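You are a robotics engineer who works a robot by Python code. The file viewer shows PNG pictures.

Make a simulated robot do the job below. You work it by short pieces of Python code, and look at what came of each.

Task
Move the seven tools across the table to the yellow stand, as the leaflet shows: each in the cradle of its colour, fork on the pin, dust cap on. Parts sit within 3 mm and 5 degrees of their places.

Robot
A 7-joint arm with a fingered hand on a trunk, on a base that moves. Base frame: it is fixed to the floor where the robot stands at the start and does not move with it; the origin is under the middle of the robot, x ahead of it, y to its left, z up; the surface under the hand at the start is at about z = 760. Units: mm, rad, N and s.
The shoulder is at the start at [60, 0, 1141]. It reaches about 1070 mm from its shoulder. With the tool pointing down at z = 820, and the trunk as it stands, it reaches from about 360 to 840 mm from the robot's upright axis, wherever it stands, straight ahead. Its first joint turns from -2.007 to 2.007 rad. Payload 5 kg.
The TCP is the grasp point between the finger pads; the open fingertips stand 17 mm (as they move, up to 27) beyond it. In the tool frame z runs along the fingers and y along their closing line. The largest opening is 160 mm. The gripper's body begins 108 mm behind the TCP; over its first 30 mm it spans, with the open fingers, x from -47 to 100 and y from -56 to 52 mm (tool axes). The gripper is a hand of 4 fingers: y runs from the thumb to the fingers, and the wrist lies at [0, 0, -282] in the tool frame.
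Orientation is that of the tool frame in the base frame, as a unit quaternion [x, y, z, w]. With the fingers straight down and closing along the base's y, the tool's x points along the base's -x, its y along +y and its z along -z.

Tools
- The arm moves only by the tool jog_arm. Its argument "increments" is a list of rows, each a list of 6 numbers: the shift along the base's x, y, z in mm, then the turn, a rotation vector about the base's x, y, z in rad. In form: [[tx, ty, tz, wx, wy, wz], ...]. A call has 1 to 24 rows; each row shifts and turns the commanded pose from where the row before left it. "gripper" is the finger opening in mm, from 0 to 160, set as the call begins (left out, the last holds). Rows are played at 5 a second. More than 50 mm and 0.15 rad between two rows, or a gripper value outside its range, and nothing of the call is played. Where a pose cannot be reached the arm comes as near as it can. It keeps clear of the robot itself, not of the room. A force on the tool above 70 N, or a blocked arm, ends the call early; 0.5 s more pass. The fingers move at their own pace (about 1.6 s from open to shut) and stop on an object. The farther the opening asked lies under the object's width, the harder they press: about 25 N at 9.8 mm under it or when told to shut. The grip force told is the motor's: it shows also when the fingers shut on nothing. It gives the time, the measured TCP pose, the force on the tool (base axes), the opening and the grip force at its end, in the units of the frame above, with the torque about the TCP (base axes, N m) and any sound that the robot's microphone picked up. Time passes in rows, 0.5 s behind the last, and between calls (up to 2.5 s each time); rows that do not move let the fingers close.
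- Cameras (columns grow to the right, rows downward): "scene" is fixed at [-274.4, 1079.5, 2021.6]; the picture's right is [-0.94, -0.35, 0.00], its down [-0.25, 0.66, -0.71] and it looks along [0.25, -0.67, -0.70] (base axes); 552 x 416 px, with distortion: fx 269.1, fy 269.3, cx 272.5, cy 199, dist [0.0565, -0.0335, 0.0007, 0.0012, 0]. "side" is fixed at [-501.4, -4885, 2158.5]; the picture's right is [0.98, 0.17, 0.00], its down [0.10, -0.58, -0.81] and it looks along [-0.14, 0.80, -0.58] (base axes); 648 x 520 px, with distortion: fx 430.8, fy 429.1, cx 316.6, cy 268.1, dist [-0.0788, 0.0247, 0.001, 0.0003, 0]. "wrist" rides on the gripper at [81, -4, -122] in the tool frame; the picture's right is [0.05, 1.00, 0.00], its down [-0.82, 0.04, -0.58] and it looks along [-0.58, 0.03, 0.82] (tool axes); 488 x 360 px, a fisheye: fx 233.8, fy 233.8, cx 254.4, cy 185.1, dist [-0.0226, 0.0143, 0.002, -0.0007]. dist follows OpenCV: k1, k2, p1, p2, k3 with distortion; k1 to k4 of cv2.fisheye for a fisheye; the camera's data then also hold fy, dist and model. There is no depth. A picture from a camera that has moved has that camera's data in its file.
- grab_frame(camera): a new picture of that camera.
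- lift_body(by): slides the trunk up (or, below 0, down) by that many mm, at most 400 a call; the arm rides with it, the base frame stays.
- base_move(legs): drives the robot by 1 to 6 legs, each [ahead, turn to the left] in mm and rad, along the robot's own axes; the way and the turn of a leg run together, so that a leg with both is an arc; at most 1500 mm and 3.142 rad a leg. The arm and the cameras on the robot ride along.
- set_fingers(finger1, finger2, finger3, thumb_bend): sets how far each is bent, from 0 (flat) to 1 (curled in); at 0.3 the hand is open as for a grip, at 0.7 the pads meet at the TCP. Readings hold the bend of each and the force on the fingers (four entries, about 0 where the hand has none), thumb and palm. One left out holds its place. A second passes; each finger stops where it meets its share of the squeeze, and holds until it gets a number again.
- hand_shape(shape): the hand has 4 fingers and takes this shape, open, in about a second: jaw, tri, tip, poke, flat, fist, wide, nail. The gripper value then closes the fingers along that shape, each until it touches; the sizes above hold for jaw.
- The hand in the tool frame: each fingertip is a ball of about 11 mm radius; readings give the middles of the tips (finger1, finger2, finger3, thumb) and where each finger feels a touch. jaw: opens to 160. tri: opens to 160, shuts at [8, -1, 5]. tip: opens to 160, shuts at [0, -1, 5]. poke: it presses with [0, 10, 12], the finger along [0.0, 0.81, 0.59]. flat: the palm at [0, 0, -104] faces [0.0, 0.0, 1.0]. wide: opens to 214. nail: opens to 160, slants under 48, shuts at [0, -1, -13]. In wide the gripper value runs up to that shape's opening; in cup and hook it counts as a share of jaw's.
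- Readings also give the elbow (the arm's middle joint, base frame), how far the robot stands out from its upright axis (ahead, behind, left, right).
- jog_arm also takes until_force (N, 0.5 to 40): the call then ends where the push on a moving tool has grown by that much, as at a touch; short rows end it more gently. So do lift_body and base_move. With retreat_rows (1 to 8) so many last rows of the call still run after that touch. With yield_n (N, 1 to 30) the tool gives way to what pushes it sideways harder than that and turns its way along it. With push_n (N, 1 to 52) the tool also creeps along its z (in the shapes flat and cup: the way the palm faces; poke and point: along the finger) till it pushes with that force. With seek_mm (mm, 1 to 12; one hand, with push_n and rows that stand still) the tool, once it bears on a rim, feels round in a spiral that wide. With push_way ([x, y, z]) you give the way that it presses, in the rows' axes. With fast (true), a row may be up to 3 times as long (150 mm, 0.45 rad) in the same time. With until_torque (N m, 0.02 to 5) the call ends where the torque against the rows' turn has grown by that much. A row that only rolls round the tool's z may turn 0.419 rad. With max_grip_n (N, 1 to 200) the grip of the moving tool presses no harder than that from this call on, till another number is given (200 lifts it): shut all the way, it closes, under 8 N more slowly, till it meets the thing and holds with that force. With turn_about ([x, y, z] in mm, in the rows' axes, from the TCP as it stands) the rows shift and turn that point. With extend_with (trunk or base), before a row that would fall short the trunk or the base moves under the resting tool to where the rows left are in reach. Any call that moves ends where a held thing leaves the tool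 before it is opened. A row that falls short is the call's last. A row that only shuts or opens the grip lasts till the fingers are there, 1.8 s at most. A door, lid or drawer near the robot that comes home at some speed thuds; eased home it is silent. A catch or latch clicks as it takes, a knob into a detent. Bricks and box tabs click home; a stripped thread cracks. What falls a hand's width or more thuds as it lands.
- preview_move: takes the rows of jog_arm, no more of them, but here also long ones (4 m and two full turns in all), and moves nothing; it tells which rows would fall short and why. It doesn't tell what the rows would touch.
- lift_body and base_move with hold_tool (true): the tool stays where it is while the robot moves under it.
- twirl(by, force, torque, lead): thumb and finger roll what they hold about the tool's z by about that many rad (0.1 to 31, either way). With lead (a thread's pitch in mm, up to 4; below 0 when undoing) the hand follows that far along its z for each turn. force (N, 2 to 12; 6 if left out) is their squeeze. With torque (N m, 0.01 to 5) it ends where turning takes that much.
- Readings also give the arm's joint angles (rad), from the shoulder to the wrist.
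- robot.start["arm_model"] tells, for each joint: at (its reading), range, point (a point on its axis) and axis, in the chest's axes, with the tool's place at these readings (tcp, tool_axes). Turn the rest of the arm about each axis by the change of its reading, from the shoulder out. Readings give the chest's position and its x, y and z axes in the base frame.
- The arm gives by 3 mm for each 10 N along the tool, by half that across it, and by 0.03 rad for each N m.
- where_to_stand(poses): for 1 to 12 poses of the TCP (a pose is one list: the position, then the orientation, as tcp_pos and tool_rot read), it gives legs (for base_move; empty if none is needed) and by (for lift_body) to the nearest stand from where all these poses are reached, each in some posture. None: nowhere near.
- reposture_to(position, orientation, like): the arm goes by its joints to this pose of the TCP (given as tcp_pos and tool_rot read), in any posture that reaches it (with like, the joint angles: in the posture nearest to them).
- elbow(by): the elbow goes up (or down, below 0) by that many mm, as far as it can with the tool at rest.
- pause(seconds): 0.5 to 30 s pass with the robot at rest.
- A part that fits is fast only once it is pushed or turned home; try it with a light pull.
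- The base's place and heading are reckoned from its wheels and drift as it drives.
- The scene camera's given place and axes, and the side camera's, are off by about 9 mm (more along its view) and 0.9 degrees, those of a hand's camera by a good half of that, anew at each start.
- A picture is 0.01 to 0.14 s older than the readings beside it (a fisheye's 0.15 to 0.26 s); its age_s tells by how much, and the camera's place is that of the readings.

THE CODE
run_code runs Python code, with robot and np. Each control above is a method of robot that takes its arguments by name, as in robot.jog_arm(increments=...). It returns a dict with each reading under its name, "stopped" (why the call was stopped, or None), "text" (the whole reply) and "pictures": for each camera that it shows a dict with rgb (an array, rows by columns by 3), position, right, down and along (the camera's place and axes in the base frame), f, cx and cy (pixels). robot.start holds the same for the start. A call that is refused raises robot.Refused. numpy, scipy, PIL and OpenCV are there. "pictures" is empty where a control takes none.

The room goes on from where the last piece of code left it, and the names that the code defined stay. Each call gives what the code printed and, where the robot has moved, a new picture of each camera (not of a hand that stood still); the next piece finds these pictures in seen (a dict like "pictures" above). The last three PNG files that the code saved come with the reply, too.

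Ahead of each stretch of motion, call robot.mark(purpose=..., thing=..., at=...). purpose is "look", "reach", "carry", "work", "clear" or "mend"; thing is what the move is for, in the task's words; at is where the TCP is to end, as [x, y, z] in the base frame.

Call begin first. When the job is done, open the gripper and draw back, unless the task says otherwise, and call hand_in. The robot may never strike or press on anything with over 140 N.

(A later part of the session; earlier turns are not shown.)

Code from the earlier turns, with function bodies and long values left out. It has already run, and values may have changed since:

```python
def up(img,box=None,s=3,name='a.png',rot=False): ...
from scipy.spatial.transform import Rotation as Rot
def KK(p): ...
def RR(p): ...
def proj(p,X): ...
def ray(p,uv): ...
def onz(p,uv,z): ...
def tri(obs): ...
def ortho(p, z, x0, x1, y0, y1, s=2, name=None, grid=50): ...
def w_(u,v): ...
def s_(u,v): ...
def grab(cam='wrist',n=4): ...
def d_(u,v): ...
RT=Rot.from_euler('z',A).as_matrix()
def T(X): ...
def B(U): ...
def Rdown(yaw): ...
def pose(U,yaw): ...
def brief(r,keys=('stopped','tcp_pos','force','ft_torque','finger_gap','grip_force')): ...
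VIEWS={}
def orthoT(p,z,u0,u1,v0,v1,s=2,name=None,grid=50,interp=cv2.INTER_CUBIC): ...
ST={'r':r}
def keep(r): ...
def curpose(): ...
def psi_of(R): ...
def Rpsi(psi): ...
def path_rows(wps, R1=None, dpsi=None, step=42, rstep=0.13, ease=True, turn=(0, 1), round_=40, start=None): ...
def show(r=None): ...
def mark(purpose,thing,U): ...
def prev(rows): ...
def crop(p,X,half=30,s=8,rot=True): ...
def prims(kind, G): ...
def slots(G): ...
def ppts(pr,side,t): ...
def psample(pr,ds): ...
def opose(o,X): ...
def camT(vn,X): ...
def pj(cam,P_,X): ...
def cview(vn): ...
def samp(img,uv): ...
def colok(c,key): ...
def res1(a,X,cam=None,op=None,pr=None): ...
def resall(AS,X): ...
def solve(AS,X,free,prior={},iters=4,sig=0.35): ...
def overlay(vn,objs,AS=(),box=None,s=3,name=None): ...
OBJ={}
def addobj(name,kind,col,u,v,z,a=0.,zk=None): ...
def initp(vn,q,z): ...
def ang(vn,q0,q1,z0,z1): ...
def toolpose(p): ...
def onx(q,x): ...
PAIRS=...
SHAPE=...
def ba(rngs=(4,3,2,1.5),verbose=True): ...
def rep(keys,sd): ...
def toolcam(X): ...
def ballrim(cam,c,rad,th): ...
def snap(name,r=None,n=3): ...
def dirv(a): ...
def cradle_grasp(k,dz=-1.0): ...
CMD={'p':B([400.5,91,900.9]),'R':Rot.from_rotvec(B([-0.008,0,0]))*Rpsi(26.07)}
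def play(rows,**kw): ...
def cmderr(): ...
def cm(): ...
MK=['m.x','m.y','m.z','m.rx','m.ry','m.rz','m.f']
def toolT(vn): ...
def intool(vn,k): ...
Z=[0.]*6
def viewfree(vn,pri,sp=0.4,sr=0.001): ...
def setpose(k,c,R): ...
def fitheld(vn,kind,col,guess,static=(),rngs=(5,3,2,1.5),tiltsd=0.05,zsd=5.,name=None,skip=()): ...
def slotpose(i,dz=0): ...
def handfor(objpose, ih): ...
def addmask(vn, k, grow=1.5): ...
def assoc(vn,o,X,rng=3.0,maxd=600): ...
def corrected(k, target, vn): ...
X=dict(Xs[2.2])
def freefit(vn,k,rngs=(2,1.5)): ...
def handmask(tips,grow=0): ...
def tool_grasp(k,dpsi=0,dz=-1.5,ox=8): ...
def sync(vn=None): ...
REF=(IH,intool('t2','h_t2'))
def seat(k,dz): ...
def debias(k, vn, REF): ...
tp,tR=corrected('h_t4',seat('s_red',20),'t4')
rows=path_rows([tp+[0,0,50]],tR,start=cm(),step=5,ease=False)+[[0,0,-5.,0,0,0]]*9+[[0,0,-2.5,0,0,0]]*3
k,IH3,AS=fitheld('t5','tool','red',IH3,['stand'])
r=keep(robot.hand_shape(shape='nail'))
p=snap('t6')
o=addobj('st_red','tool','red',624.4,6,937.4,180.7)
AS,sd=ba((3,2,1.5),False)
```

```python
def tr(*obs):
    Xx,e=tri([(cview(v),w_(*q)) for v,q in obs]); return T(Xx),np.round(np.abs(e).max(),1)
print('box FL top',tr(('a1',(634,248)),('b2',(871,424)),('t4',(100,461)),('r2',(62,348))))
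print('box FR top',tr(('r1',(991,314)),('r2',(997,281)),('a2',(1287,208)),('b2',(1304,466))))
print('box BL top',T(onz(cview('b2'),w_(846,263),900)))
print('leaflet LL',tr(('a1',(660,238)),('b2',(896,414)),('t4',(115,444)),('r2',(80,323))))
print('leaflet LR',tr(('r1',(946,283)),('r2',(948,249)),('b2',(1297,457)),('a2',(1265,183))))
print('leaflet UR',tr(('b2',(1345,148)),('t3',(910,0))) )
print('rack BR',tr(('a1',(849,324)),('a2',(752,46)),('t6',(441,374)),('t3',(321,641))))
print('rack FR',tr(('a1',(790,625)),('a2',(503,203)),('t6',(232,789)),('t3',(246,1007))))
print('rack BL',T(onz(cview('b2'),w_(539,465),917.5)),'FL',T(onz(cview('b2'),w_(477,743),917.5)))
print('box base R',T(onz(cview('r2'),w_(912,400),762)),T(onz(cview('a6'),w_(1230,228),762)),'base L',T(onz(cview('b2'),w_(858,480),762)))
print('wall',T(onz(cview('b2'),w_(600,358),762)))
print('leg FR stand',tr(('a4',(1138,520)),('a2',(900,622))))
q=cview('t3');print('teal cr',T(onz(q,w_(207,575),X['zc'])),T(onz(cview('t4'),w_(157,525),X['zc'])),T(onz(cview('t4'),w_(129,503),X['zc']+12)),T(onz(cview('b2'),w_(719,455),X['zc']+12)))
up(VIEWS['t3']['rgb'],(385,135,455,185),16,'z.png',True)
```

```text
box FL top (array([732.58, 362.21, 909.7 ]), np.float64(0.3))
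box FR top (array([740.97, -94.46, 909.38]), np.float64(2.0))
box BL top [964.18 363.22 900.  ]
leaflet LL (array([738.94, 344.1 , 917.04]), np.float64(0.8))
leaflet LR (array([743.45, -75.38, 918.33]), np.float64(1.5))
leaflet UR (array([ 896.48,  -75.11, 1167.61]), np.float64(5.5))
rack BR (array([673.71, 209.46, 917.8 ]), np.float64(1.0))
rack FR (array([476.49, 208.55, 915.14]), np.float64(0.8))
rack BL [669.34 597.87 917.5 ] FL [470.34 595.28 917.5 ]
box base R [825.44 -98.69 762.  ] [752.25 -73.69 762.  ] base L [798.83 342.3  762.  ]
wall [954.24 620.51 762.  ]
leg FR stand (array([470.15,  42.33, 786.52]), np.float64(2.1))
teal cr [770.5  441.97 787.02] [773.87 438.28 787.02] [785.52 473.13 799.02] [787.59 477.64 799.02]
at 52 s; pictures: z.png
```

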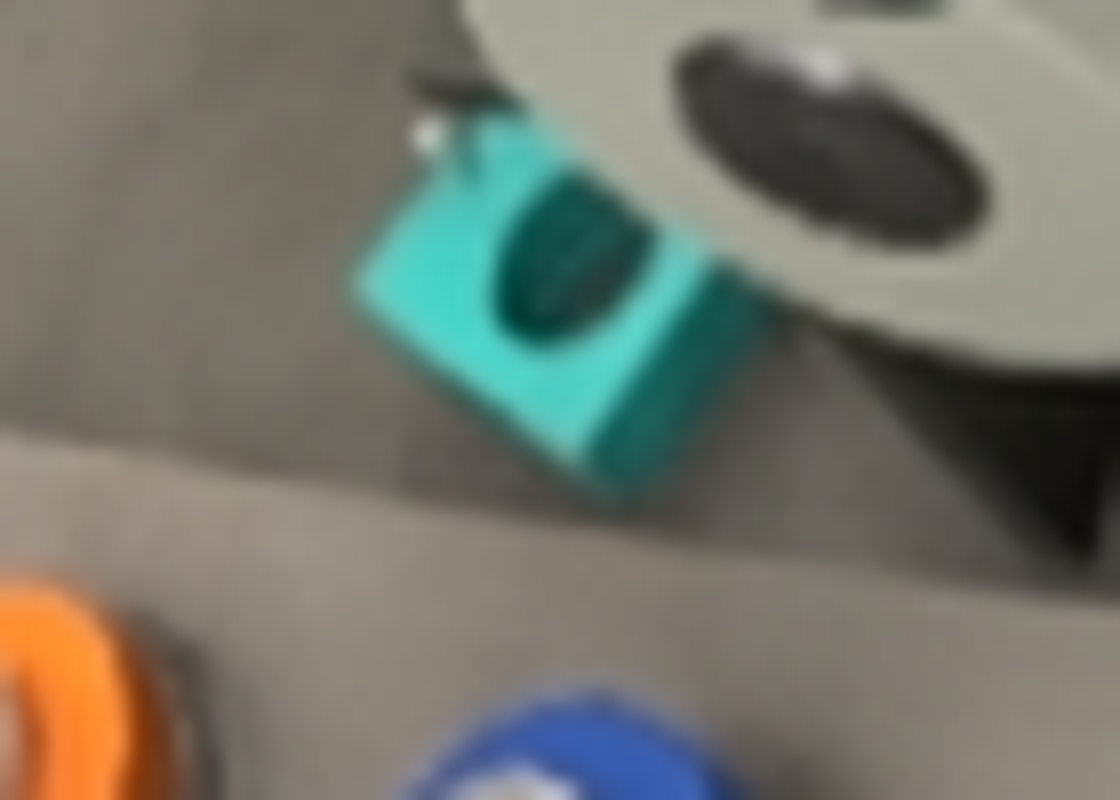

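```python
addobj('c_teal','cradle','teal',772,440.5,787,68,'zc')
addobj('c_orange','cradle','orange',364,-318,787,0,'zc')
def sdbox(Pw,c,h,yaw=0,R=None):
    R=Rot.from_euler('z',np.radians(yaw)).as_matrix() if R is None else R
    q=np.abs((Pw-c)@R)-h; return np.linalg.norm(np.maximum(q,0),axis=1)+np.minimum(q.max(1),0)
def sdcyl(Pw,c,r,z0,z1):
    a=np.hypot(Pw[:,0]-c[0],Pw[:,1]-c[1])-r; b=np.abs(Pw[:,2]-(z0+z1)/2)-(z1-z0)/2
    return np.hypot(np.maximum(a,0),np.maximum(b,0))+np.minimum(np.maximum(a,b),0)
PRESENT=set(['c_green','c_white','c_purple','c_blue','c_teal','c_orange','s_red','st_red']+['p%d'%i for i in range(7)]+['t_'+c for c in('blue','green','teal','orange','white','purple')])
def env(ignore=()):
    E={}
    E['rack']=lambda P_:sdbox(P_,[572.5,402.7,912.5],[99.5,194.3,5.2],0.75)
    E['stand']=lambda P_:sdbox(P_,[577.8,-136,896.8],[99.5,194.5,5.2],0.62)
    for n,(u,v,top) in {'rl1':(486,218,910),'rl2':(665,219,910),'rl3':(480,586,910),'rl4':(660,588,910),'sl1':(486,48,895),'sl2':(666,50,895),'sl3':(490,-322,895),'sl4':(670,-320,895)}.items():
        E[n]=lambda P_,u=u,v=v,top=top:sdbox(P_,[u,v,(top+762)/2],[10,10,(top-762)/2])
    E['rim']=lambda P_:sdbox(P_,[851,135.5,903],[115,229,8],1.0)
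    E['box']=lambda P_:sdbox(P_,[851,135.5,830],[100,212,70],1.0)
    Rl=Rot.from_euler('z',np.radians(0.7)).as_matrix()@Rot.from_euler('y',np.arctan2(155,250)).as_matrix()
    E['leaflet']=lambda P_:sdbox(P_,[821,135,1045],[4,212,152],R=Rl)
    E['wall']=lambda P_:960-P_[:,0]
    for k in PRESENT:
        if k in ignore: continue
        o=OBJ[k]; c,R=opose(o,X); a=X[k+'.a']
        if o['kind']=='cap': E[k]=lambda P_,c=c:sdcyl(P_,c,18.7,c[2]-13.5,c[2])
        elif o['kind']=='cradle': E[k]=lambda P_,c=c,a=a:np.minimum(sdbox(P_,c+dirv(a)*7-[0,0,8],[36,29,8],a),sdcyl(P_,c+dirv(a)*35,3.5,c[2],c[2]+13))
        else: E[k]=lambda P_,c=c,a=a,cp=o.get('capped'):np.minimum.reduce([sdcyl(P_,c,25.8,c[2]-20,c[2]),sdcyl(P_,c,18.7 if cp else 13.6,c[2],c[2]+(14 if cp else 9)),sdbox(P_,c+dirv(a)*35-[0,0,15],[10,9,3],a),sdcyl(P_,c,18,c[2]-140,c[2])])
    return E
def handspheres(tips,corner=8):
    S=[]
    for i,t in enumerate(tips):
        t=np.array(t,float)
        if i<3:
            if t[1]>100: ch=[t,[t[0],t[1]-22,t[2]-28],[t[0],78,-68],[t[0],42,-112]]
            else: ch=[t,[t[0],0.41*t[1]+39.5 if t[1]>50 else t[1]*0.6+30,-28+(t[2]-6)*(t[2]<4)],[t[0],66 if t[1]>50 else 66-(50-t[1])*0.4,-64],[t[0],42,-112]]
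            rad=[11,12.5,13.5,14]
        else: ch=[t,[t[0],0.67*t[1]-22.4,-25+(t[2]-4)],[t[0],-72 if t[1]<-50 else -72+(50+t[1])*0.45,-62],[t[0],-42,-112]]; rad=[12.5,13.5,14.5,15]
        ch=np.array(ch,float)
        for a in range(3):
            for s in np.linspace(0,1,7): S.append(list(ch[a]*(1-s)+ch[a+1]*s)+[rad[a]*(1-s)+rad[a+1]*s,i])
    def boxs(lo,hi,r,lab):
        g=[np.linspace(l+r,h-r,max(2,int((h-l)/9))) for l,h in zip(lo,hi)]
        for x in g[0]:
            for y in g[1]:
                for z in g[2]:
                    if x in(g[0][0],g[0][-1]) or y in(g[1][0],g[1][-1]) or z==g[2][-1]: S.append([x,y,z,r,lab])
    boxs([-48,-57,-170],[48,54,-108],corner,4); boxs([40,-26,-148],[100,18,-108],5,5)
    for z in np.linspace(-190,-290,8): S.append([0,0,z,55,6])
    return np.array(S)
LAB=['f1','f2','f3','thumb','body','cam','wrist']
def clear(c,R,S,E,top=3):
    # c: TCP in table frame; R: orientation (base frame)
    Pw=S[:,:3]@(RT.T@R.as_matrix()).T+c; out=[]
    for k,f in E.items():
        d=f(Pw)-S[:,3]; i=d.argmin(); out.append((round(float(d[i]),1),k,LAB[int(S[i,4])]))
    return sorted(out)[:top]
def clearrows(rows,S,E,start=None,held=None):
    p_,R_=start or cm(); best=(1e9,)
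    if held is not None: S=np.vstack([S,held])
    for i,w in enumerate(rows):
        w=np.array(w)
        for f in(0.33,0.67,1.):
            o=clear(T(p_+w[:3]*f),Rot.from_rotvec(w[3:]*f)*R_,S,E,1)[0]
            if o[0]<best[0]: best=o+(i,)
        p_=p_+w[:3];R_=Rot.from_rotvec(w[3:])*R_
    return best
NAIL=[[30,111,-5],[0,33,6],[-30,113,-7],[0,-35,4]]
SN=handspheres(NAIL)
for k in('p1','p5','p0','p4','p6','p2','p3'):
    E=env([k]); c=opose(OBJ[k],X)[0]+[0,0,2]; out=[]
    for psi in range(-180,180,15):
        out.append((psi,min(clear(c+[0,0,dz],Rpsi(psi),SN,E,1)[0] for dz in range(0,170,10))[0]))
    print(k,out)
```

```text
p1 [(-180, 7.7), (-165, 8.2), (-150, 13.8), (-135, 25.4), (-120, 17.0), (-105, 1.2), (-90, -14.4), (-75, -3.2), (-60, -15.6), (-45, -4.9), (-30, -4.0), (-15, -3.4), (0, -2.0), (15, -1.8), (30, 22.2), (45, 41.9), (60, 37.7), (75, 40.8), (90, 30.8), (105, 30.3), (120, 36.6), (135, 37.8), (150, 40.6), (165, 17.5)]
p5 [(-180, 19.8), (-165, 1.6), (-150, -3.9), (-135, 3.9), (-120, -1.4), (-105, 2.1), (-90, 4.5), (-75, 0.2), (-60, -11.1), (-45, -15.1), (-30, -10.5), (-15, -13.1), (0, -9.4), (15, 15.1), (30, 27.1), (45, 25.8), (60, 28.8), (75, 35.5), (90, 41.6), (105, 32.0), (120, 24.3), (135, 19.1), (150, 16.5), (165, 16.7)]
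p0 [(-180, -8.6), (-165, -8.6), (-150, -6.2), (-135, -16.4), (-120, -16.4), (-105, -16.4), (-90, -16.4), (-75, -17.3), (-60, -17.3), (-45, -15.3), (-30, -15.1), (-15, -15.1), (0, -13.1), (15, -13.1), (30, -8.7), (45, 12.0), (60, 17.4), (75, 10.7), (90, 8.3), (105, 10.3), (120, 16.6), (135, 1.7), (150, -8.6), (165, -8.6)]
p4 [(-180, -13.1), (-165, -6.1), (-150, -16.9), (-135, -17.8), (-120, -17.8), (-105, -17.8), (-90, -17.8), (-75, -17.8), (-60, -17.8), (-45, -17.8), (-30, -16.3), (-15, -5.6), (0, 10.2), (15, -7.2), (30, -3.9), (45, -6.1), (60, -5.9), (75, -12.6), (90, -15.0), (105, -13.0), (120, -6.6), (135, -9.5), (150, -15.1), (165, -11.1)]
p6 [(-180, -3.1), (-165, -0.1), (-150, 6.4), (-135, -9.4), (-120, -10.9), (-105, -10.9), (-90, -10.9), (-75, -7.4), (-60, -14.4), (-45, -18.9), (-30, -27.9), (-15, -19.4), (0, -29.8), (15, -20.4), (30, -15.7), (45, -17.8), (60, -17.8), (75, -17.8), (90, -17.8), (105, -17.8), (120, -17.8), (135, -16.5), (150, -14.8), (165, -0.6)]
p2 [(-180, -17.5), (-165, -16.3), (-150, -16.3), (-135, -14.8), (-120, -8.6), (-105, -8.6), (-90, -8.6), (-75, -9.4), (-60, -17.0), (-45, -18.0), (-30, -18.0), (-15, -18.0), (0, -18.6), (15, -18.0), (30, -18.0), (45, -21.1), (60, -11.3), (75, -7.4), (90, -6.1), (105, -6.1), (120, -6.1), (135, -12.9), (150, -16.9), (165, -17.8)]
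p3 [(-180, -20.8), (-165, -17.8), (-150, -21.1), (-135, -23.1), (-120, -35.0), (-105, -39.3), (-90, -36.8), (-75, -41.3), (-60, -37.7), (-45, -26.5), (-30, -18.3), (-15, -18.3), (0, -21.8), (15, -18.8), (30, -16.1), (45, -15.0), (60, -12.3), (75, -12.3), (90, -9.1), (105, -9.2), (120, -17.8), (135, -18.3), (150, -20.8), (165, -18.6)]
at 52 s; pictures: none, as the robot has not moved
```

```python
sync('t6')
c=opose(OBJ['p1'],X)[0]; g=c+[0,0,40]
rows=path_rows([[420,150,985],[c[0],c[1],900],g],Rpsi(40),start=cm(),turn=(0,0.55),round_=[60,50])+[Z]
print(len(rows),prev(rows),clearrows(rows,handspheres(ST['r']['fingertips']),env(['p1'])))
print(prev(path_rows([[420,150,985],[c[0],c[1],900],c],Rpsi(40),start=cm(),turn=(0,0.55))))
```

```text
11 every row is in reach
fingertips at the last pose, as now bent (base frame): [[210.0, 311.0, 828.0], [252.0, 316.0, 810.0], [243.0, 361.0, 832.0], [392.0, 205.0, 811.0]] (47.1, 'rack', 'body', 9)
every row is in reach
fingertips at the last pose, as now bent (base frame): [[210.0, 311.0, 788.0], [252.0, 316.0, 770.0], [244.0, 361.0, 792.0], [392.0, 205.0, 771.0]]
at 52 s; pictures: scene, wrist, side
```

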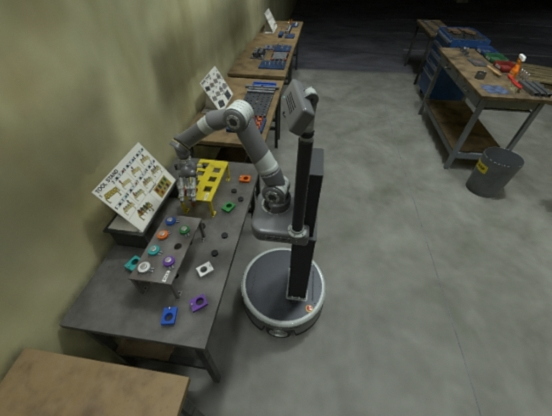

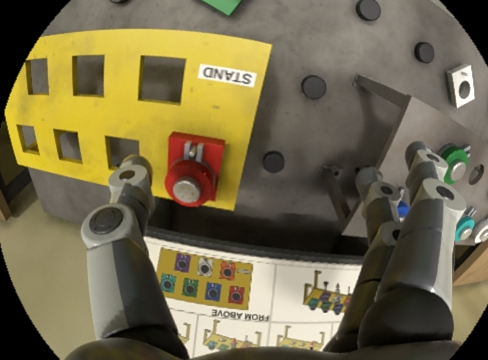

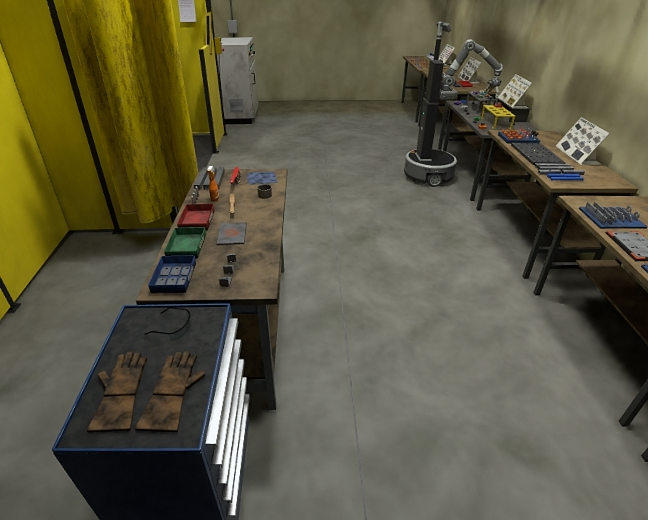

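```python
r=play(rows,gripper=47);show();cmderr();print(r['fingertips'],r['bend'],r['joint angles'])
p=snap('c1')
def refit(vn,static,movers,rngs=(5,3,2,1.5),verbose=True):
    for s in('x','y','z','rx','ry','rz'): X.pop(vn+'.'+s,None)
    pri={}; fr=viewfree(vn,pri,0.7,0.0015)
    for k in movers: fr+=[k+'.u',k+'.v']+([k+'.a'] if OBJ[k]['kind']!='cap' else [])
    old={k:(X[k+'.u'],X[k+'.v']) for k in movers}
    for rg in rngs:
        AS=[a for s in list(static)+list(movers) for a in assoc(vn,OBJ[s],X,rg)]
        sd,r=solve(AS,X,fr,pri,2)
    if verbose:
        print('  view corr',[round(float(X[vn+'.'+s]),2) for s in 'xyz'],[round(float(X[vn+'.r'+s])*1000,1) for s in 'xyz'],'n',len(r),'mad %.2f'%(np.median(np.abs(r))*1.48))
        for k in movers: print('  ',k,[round(float(X[k+'.'+s]),2) for s in 'uva'],'moved',np.round(np.array([X[k+'.u'],X[k+'.v']])-old[k],2),'n',sum(len(a['w']) for a in AS if a['o']['name']==k),'in tool',intool(vn,k)[0])
    return AS
AS=refit('c1',['p2','p3','c_green','p0'],['p1'])
overlay('c1',[OBJ[k] for k in ['p2','p3','c_green','p0','p1']],AS,name='o1.png')
```

```text
t 55.2 stop None T [366.8 191.7 818.6] psi 39.94 zdir [-4.  1.] F [ 0.3  0.5 -0.1] M [ 0.03 -0.02  0.01] gap 45.4 gf 0.1
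    ["joints allow a turn about the tool's z of: [6.283, -1.745]"]
   meas-cmd [-0.96  0.15  2.69] [ 1.   4.4 -1.1]
[[29.6, 123.0, -14.6], [-0.2, 29.1, -13.1], [-29.4, 121.7, -12.6], [0.4, -35.5, -10.5]] [0.03, 0.65, 0.04, 0.5] [-0.052, 0.415, 0.058, 2.557, -0.183, 0.204, -2.059]
  view corr [-1.53, 0.03, -0.98] [2.5, 1.9, -0.6] n 222 mad 0.16
   p1 [367.66, 191.57, 0.0] moved [-0.09 -0.01] n 85 in tool [-1.25 -0.64 40.85]
at 55 s; pictures: scene, wrist, side, o1.png
```

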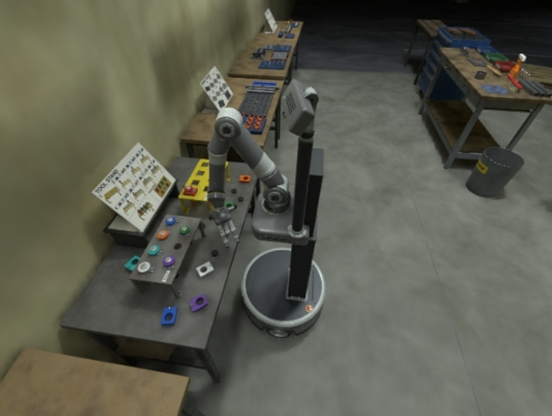

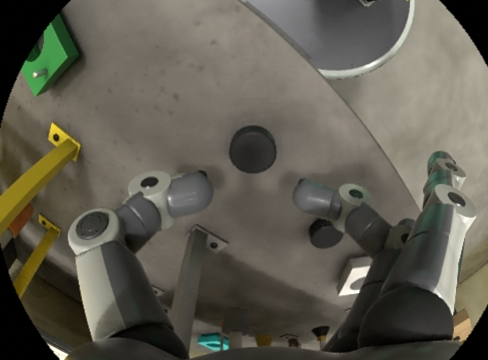

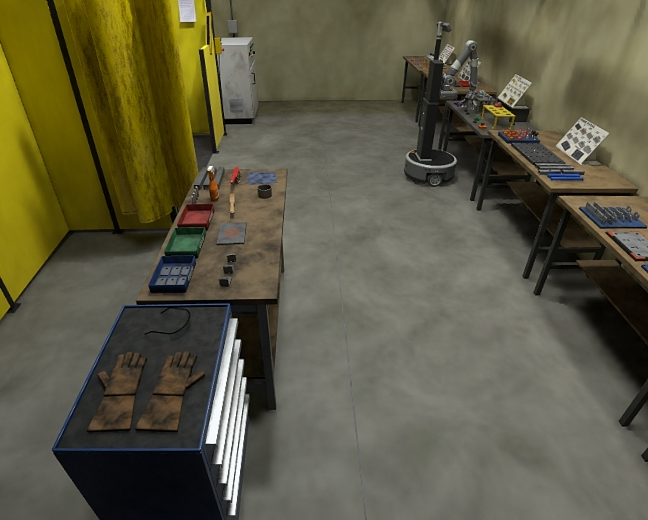

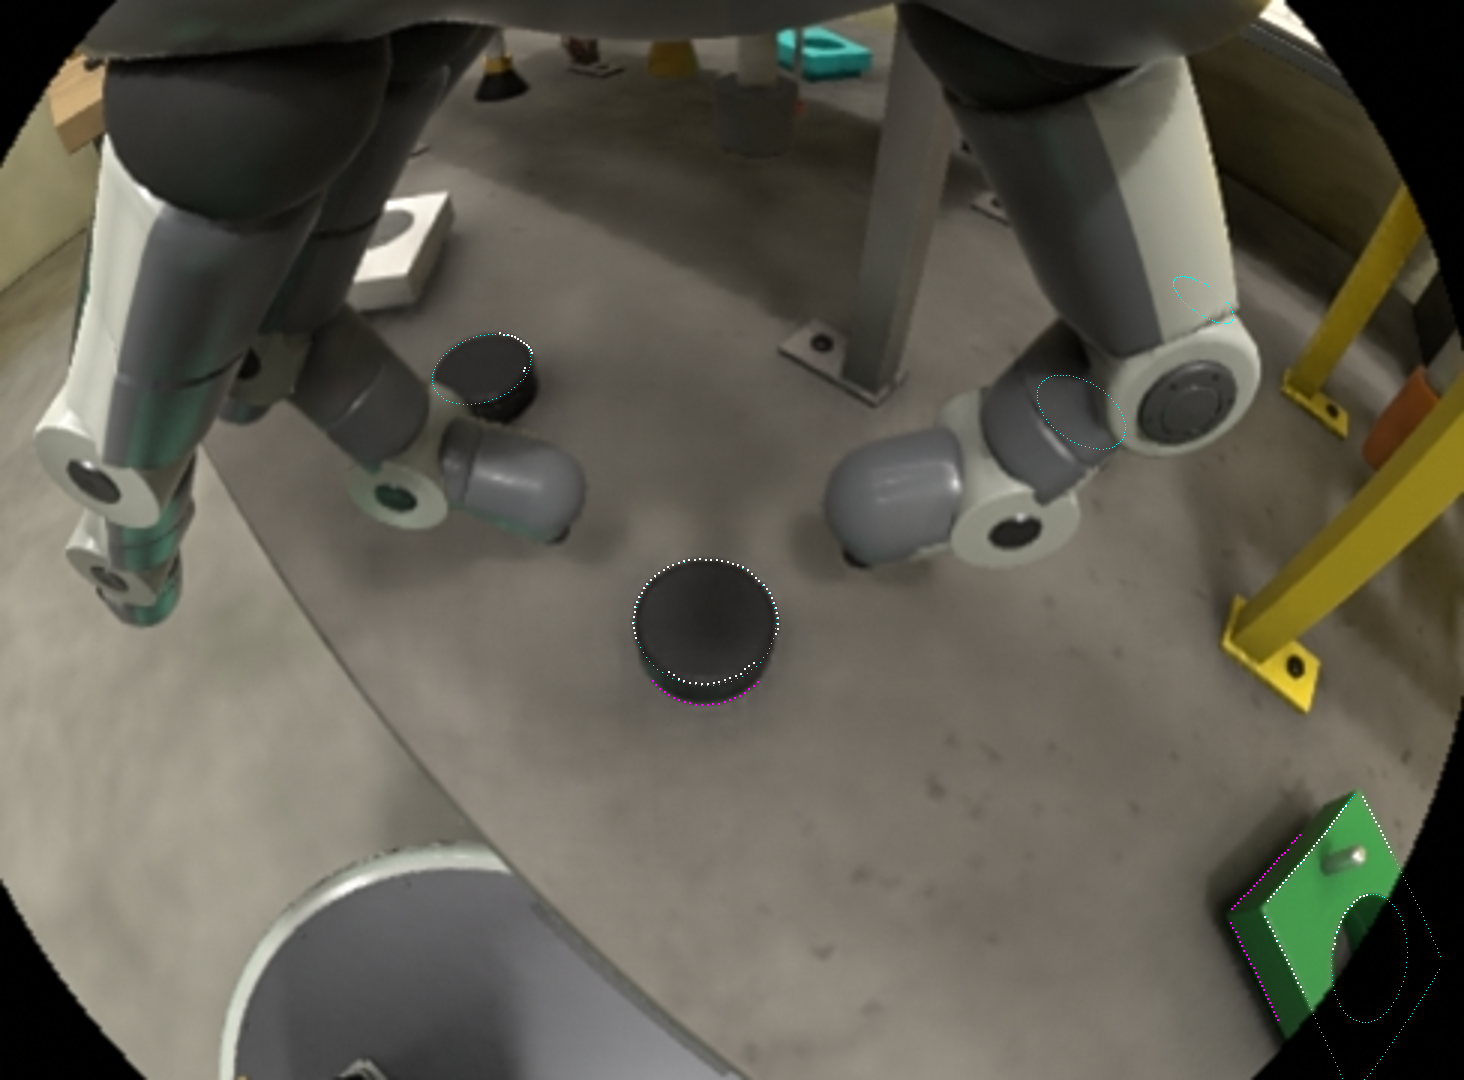

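```python
sync('c1')
c=opose(OBJ['p1'],X)[0]; Rm=T(Rpsi(40).as_matrix().T).T
g=c+Rm[:,1]*2.7; g[2]=786
mark('reach','dust cap',[g[0],g[1],765])
r=play(path_rows([g],Rpsi(40),start=cm(),step=14),gripper=47.9);show();cmderr()
r=play([[0,0,-4.,0,0,0]]*4+[[0,0,-2.,0,0,0]]*5,until_force=3);show();print(r['fingertips'],r['finger forces'],r.get('touch'),r['joint angles'],r['chest position'])
p=snap('c2')
AS=refit('c2',['c_green','p0','c_white'],['p1'])
overlay('c2',[OBJ[k] for k in ['c_white','c_green','p0','p1']],AS,name='o1.png')
```

```text
t 56.4 stop None T [368.3 193.1 786.8] psi 39.94 zdir [4. 1.] F [ 0.2 -0.4 -0.2] M [0.02 0.03 0.  ] gap 48.0 gf 0.0
    ["joints allow a turn about the tool's z of: [6.283, -2.094]"]
   meas-cmd [ 2.36 -0.58  0.8 ] [ 1.  -3.9 -1.1]
t 58.5 stop None T [368.  194.3 759. ] psi 39.94 zdir [5. 3.] F [0.5 0.2 0. ] M [-0.02 -0.02  0.01] gap 48.0 gf 0.2
    ["joints allow a turn about the tool's z of: [6.283, -3.665]"]
[[29.5, 122.7, -13.1], [0.4, 33.8, -12.8], [-29.7, 123.7, -15.4], [0.2, -36.1, -13.1]] [0.0, 0.1, 0.0, 0.0, 0.1, 0.1] None [-0.117, 0.613, 0.0, 2.524, -0.157, -0.002, -1.969] [-16.9, 149.3, 1140.4]
  view corr [0.35, -0.25, 0.57] [-0.6, -0.4, -0.4] n 152 mad 0.22
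   p1 [367.78, 191.93, 0.0] moved [0.13 0.36] n 91 in tool [  1.28  -1.76 -15.1 ]
at 58 s; pictures: scene, wrist, side, o1.png
```

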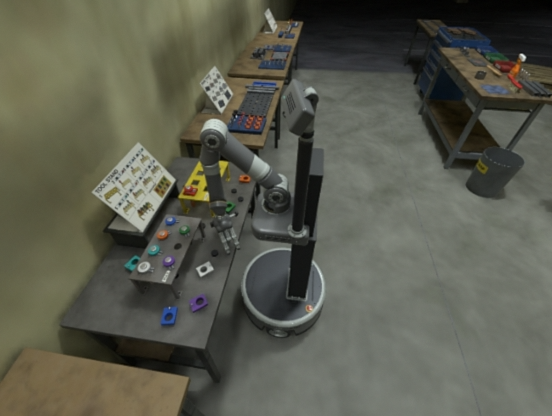

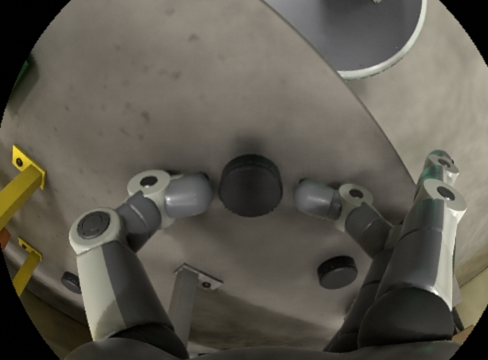

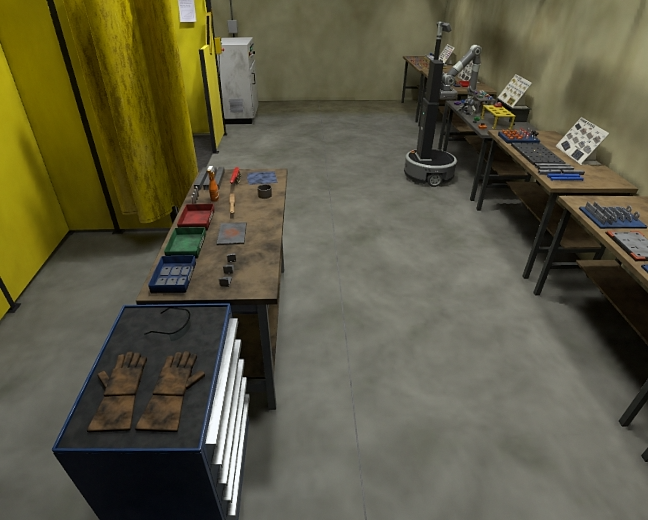

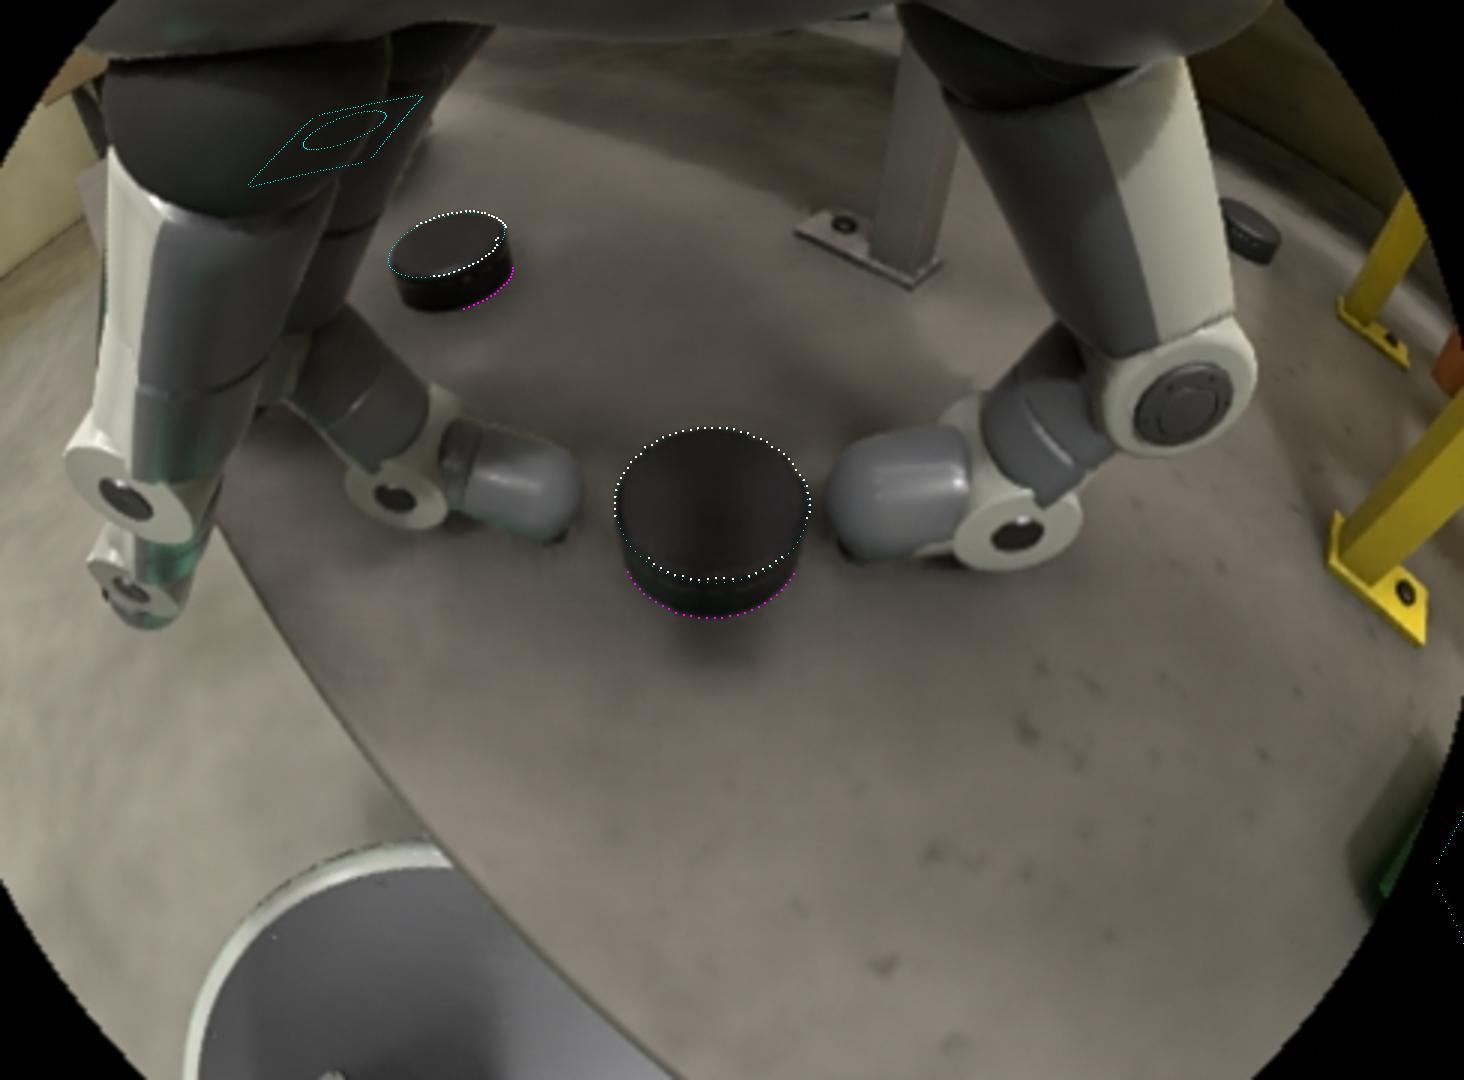

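```python
r=play([[0,0,-1.,0,0,0]]*5,until_force=2.5);show();print(r['fingertips'],r['finger forces'],r.get('touch'))
r=keep(robot.jog_arm(increments=[Z]*6,gripper=20,max_grip_n=6,push_n=2));print(r['text'])
p=snap('c3')
k,IH,AS=fitheld('c3','cap','black',(np.array([1.3,-1.5,-16]),np.diag([1,-1,-1.])),['p0','c_green'],tiltsd=0.03,zsd=3)
overlay('c3',[OBJ[k]],AS,name='o1.png')
```

```text
t 59.7 stop stopped in row 3: the force on the tool changed by as much as was asked; the commanded pose now lies on the row's line, as far along as the tool got T [367.5 193.5 759.6] psi 39.94 zdir [4. 1.] F [ 0.5 -0.5  0.3] M [ 0.04  0.03 -0.03] gap 48.6 gf 0.0
    ['touch: [-, [4.0, 28.3, -1.0], -, -]', "joints allow a turn about the tool's z of: [6.283, -3.665]", "stopped in row 3: the force on the tool changed by as much as was asked; the commanded pose now lies on the row's line, as far along as the tool got"]
[[29.5, 122.7, -13.1], [0.4, 33.8, -12.8], [-29.7, 123.7, -15.4], [0.1, -36.4, -13.4]] [0.0, 0.5, 0.1, 0.1, 0.0, 0.0] [None, [4.0, 28.3, -1.0], None, None]
t: 61.8
tcp_pos: [320.0, 264.3, 759.9]
tool_rot: [-0.435, 0.9, 0.007, 0.001]
force: [-2.7, 1.4, 4.7]
mean force: [-0.99, 1.06, 2.3]
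ft_torque: [0.4, 0.31, 0.03]
finger_gap: 32.6
grip_force: 6.1
shape: nail
bend: [0.19, 0.67, 0.12, 0.52]
finger forces: [1.5, 5.2, 3.9, 0.0, 5.2, 0.0]
fingertips: [[29.7, 104.5, -0.9], [-0.3, 27.3, -12.1], [-29.2, 112.6, -6.8], [0.5, -29.2, -13.7]]
touch: [[22.5, 99.1, 0.7], [-0.4, 18.4, -11.7], [-29.9, 112.4, 2.0], [-0.3, -19.0, -13.4]]
joint angles: [-0.08, 0.614, 0.024, 2.522, -0.168, 0.005, -1.977]
elbow: [282.3, 243.9, 1434.0]
joints allow a turn about the tool's z of: [6.283, -3.665]
trunk travel left (down, up): [-751.0, 239.0]
robot x, y, heading: [-14.6, 152.5, 0.225]
stands out: [424.0, 302.0, 345.0, 345.0]
chest position: [-17.3, 149.3, 1140.4]
chest axes: [[0.9744, 0.2247, 0.0002], [-0.2247, 0.9744, -0.0001], [-0.0002, 0.0001, 1.0]]
  view corr [np.float64(-0.32), np.float64(0.39), np.float64(-0.23)] [np.float64(-0.3), np.float64(0.1), np.float64(0.4)] n 51 mad 0.13
  held [np.float64(365.73), np.float64(194.26), np.float64(776.35), np.float64(-139.88)] tilt -0.4 10.5 sd [ 0.18  0.18  0.29 11.75 12.07] n 74 mad 0.21 in tool [  1.25  -0.01 -17.36] [-15.5   4. ] yaw 0.01
at 62 s; pictures: scene, wrist, side, o1.png
```

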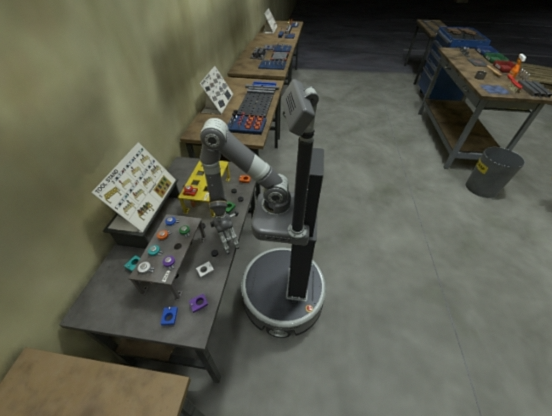

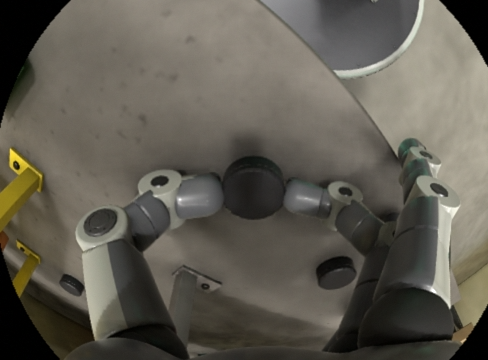

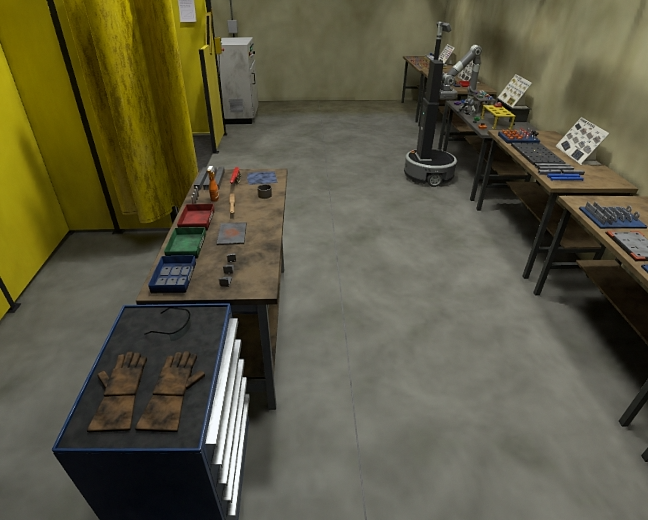

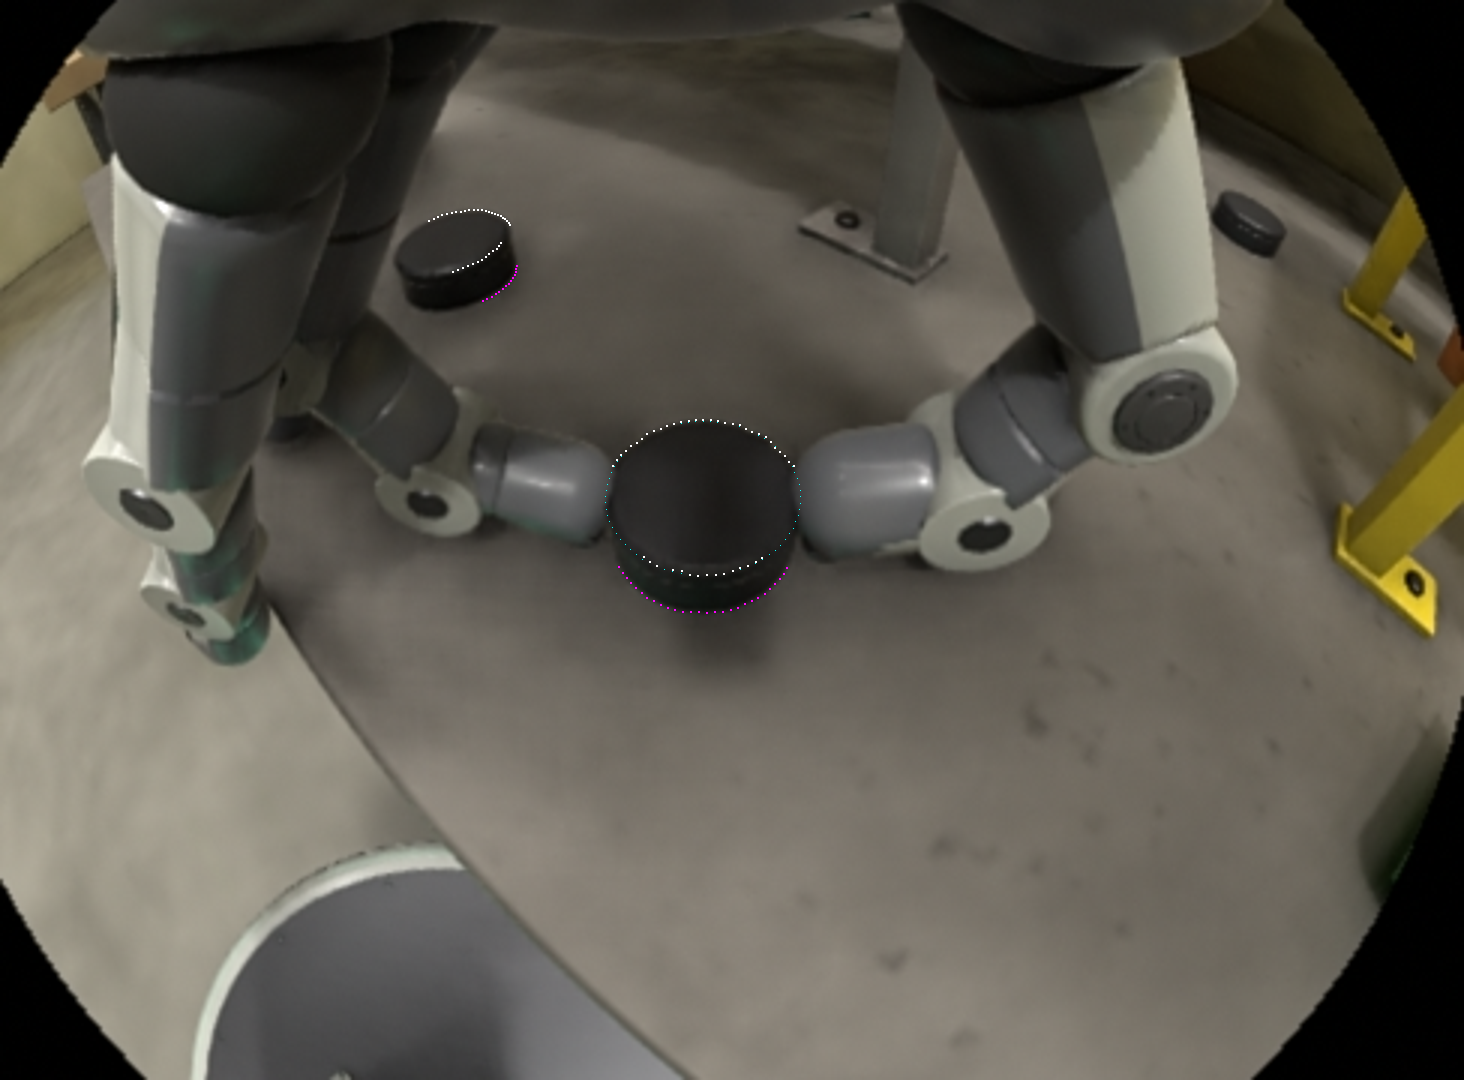

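```python
sync('c3'); g=T(CMD['p'])
kc=opose(OBJ['st_red'],X)[0]
Rh=Rpsi(25); Rm=RT.T@Rh.as_matrix()
hp=kc+[0,0,35]-Rm@IH[0]; print(hp)
up_=[[0,0,z,0,0,0] for z in (6.,10.,20.)]
rows=up_+path_rows([[g[0]+10,g[1]-10,900],[470,110,1005],[hp[0]-25,hp[1]+20,1005],hp],Rh,start=(CMD['p']+[0,0,36],CMD['R']),turn=(0.3,0.9),round_=[50,50,30])+[Z,Z]
print(len(rows),prev(rows),clearrows(rows,handspheres(ST['r']['fingertips']),env(['p1','st_red'])))
mark('carry','dust cap',hp-[0,0,20])
r=play(rows,max_grip_n=9);show();cmderr();print(r['fingertips'],r['finger forces'])
PRESENT.discard('p1')
p=snap('c4')
k,IH,AS=fitheld('c4','cap','black',IH,['stand'],tiltsd=0.05,zsd=2)
overlay('c4',[OBJ[k],OBJ['st_red']],AS,name='o1.png')
up(p['rgb'],(195,110,315,240),9,'z.png',True)
```

```text
[625.58   6.6  955.65]
18 every row is in reach
fingertips at the last pose, as now bent (base frame): [[527.0, 196.0, 955.0], [597.0, 151.0, 968.0], [570.0, 238.0, 961.0], [630.0, 106.0, 970.0]] (37.5, 'p0', 'f3', 0)
t 65.6 stop None T [626.1   2.7 957.5] psi 24.61 zdir [ -1. -12.] F [-0.2  0.5 -0.3] M [-0.04  0.01 -0.01] gap 32.5 gf 9.5
    ['mean force: [0.32, -0.34, -0.57]', 'touch: [-, [-0.3, 17.4, -11.0], -, [-0.8, -19.1, -13.3]]', "joints allow a turn about the tool's z of: [6.283, -0.873]"]
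   meas-cmd [ 0.54 -3.87  1.85] [-12.1   0.6  -6.8]
[[29.7, 94.6, 3.6], [0.4, 26.7, -11.6], [-29.5, 94.8, 4.7], [0.5, -29.2, -13.7]] [0.0, 7.9, 0.0, 0.0, 7.9, 0.0]
  view corr [np.float64(1.08), np.float64(-0.13), np.float64(-1.37)] [np.float64(2.3), np.float64(2.8), np.float64(-1.6)] n 514 mad 0.15
  held [np.float64(625.45), np.float64(1.92), np.float64(974.49), np.float64(-155.27)] tilt -16.1 4.0 sd [ 0.81  0.47  1.03 21.65 33.04] n 27 mad 0.46 in tool [  0.62  -1.04 -18.44] [-4.7  3.3] yaw 0.01
at 66 s; pictures: scene, wrist, side, o1.png, z.png
```

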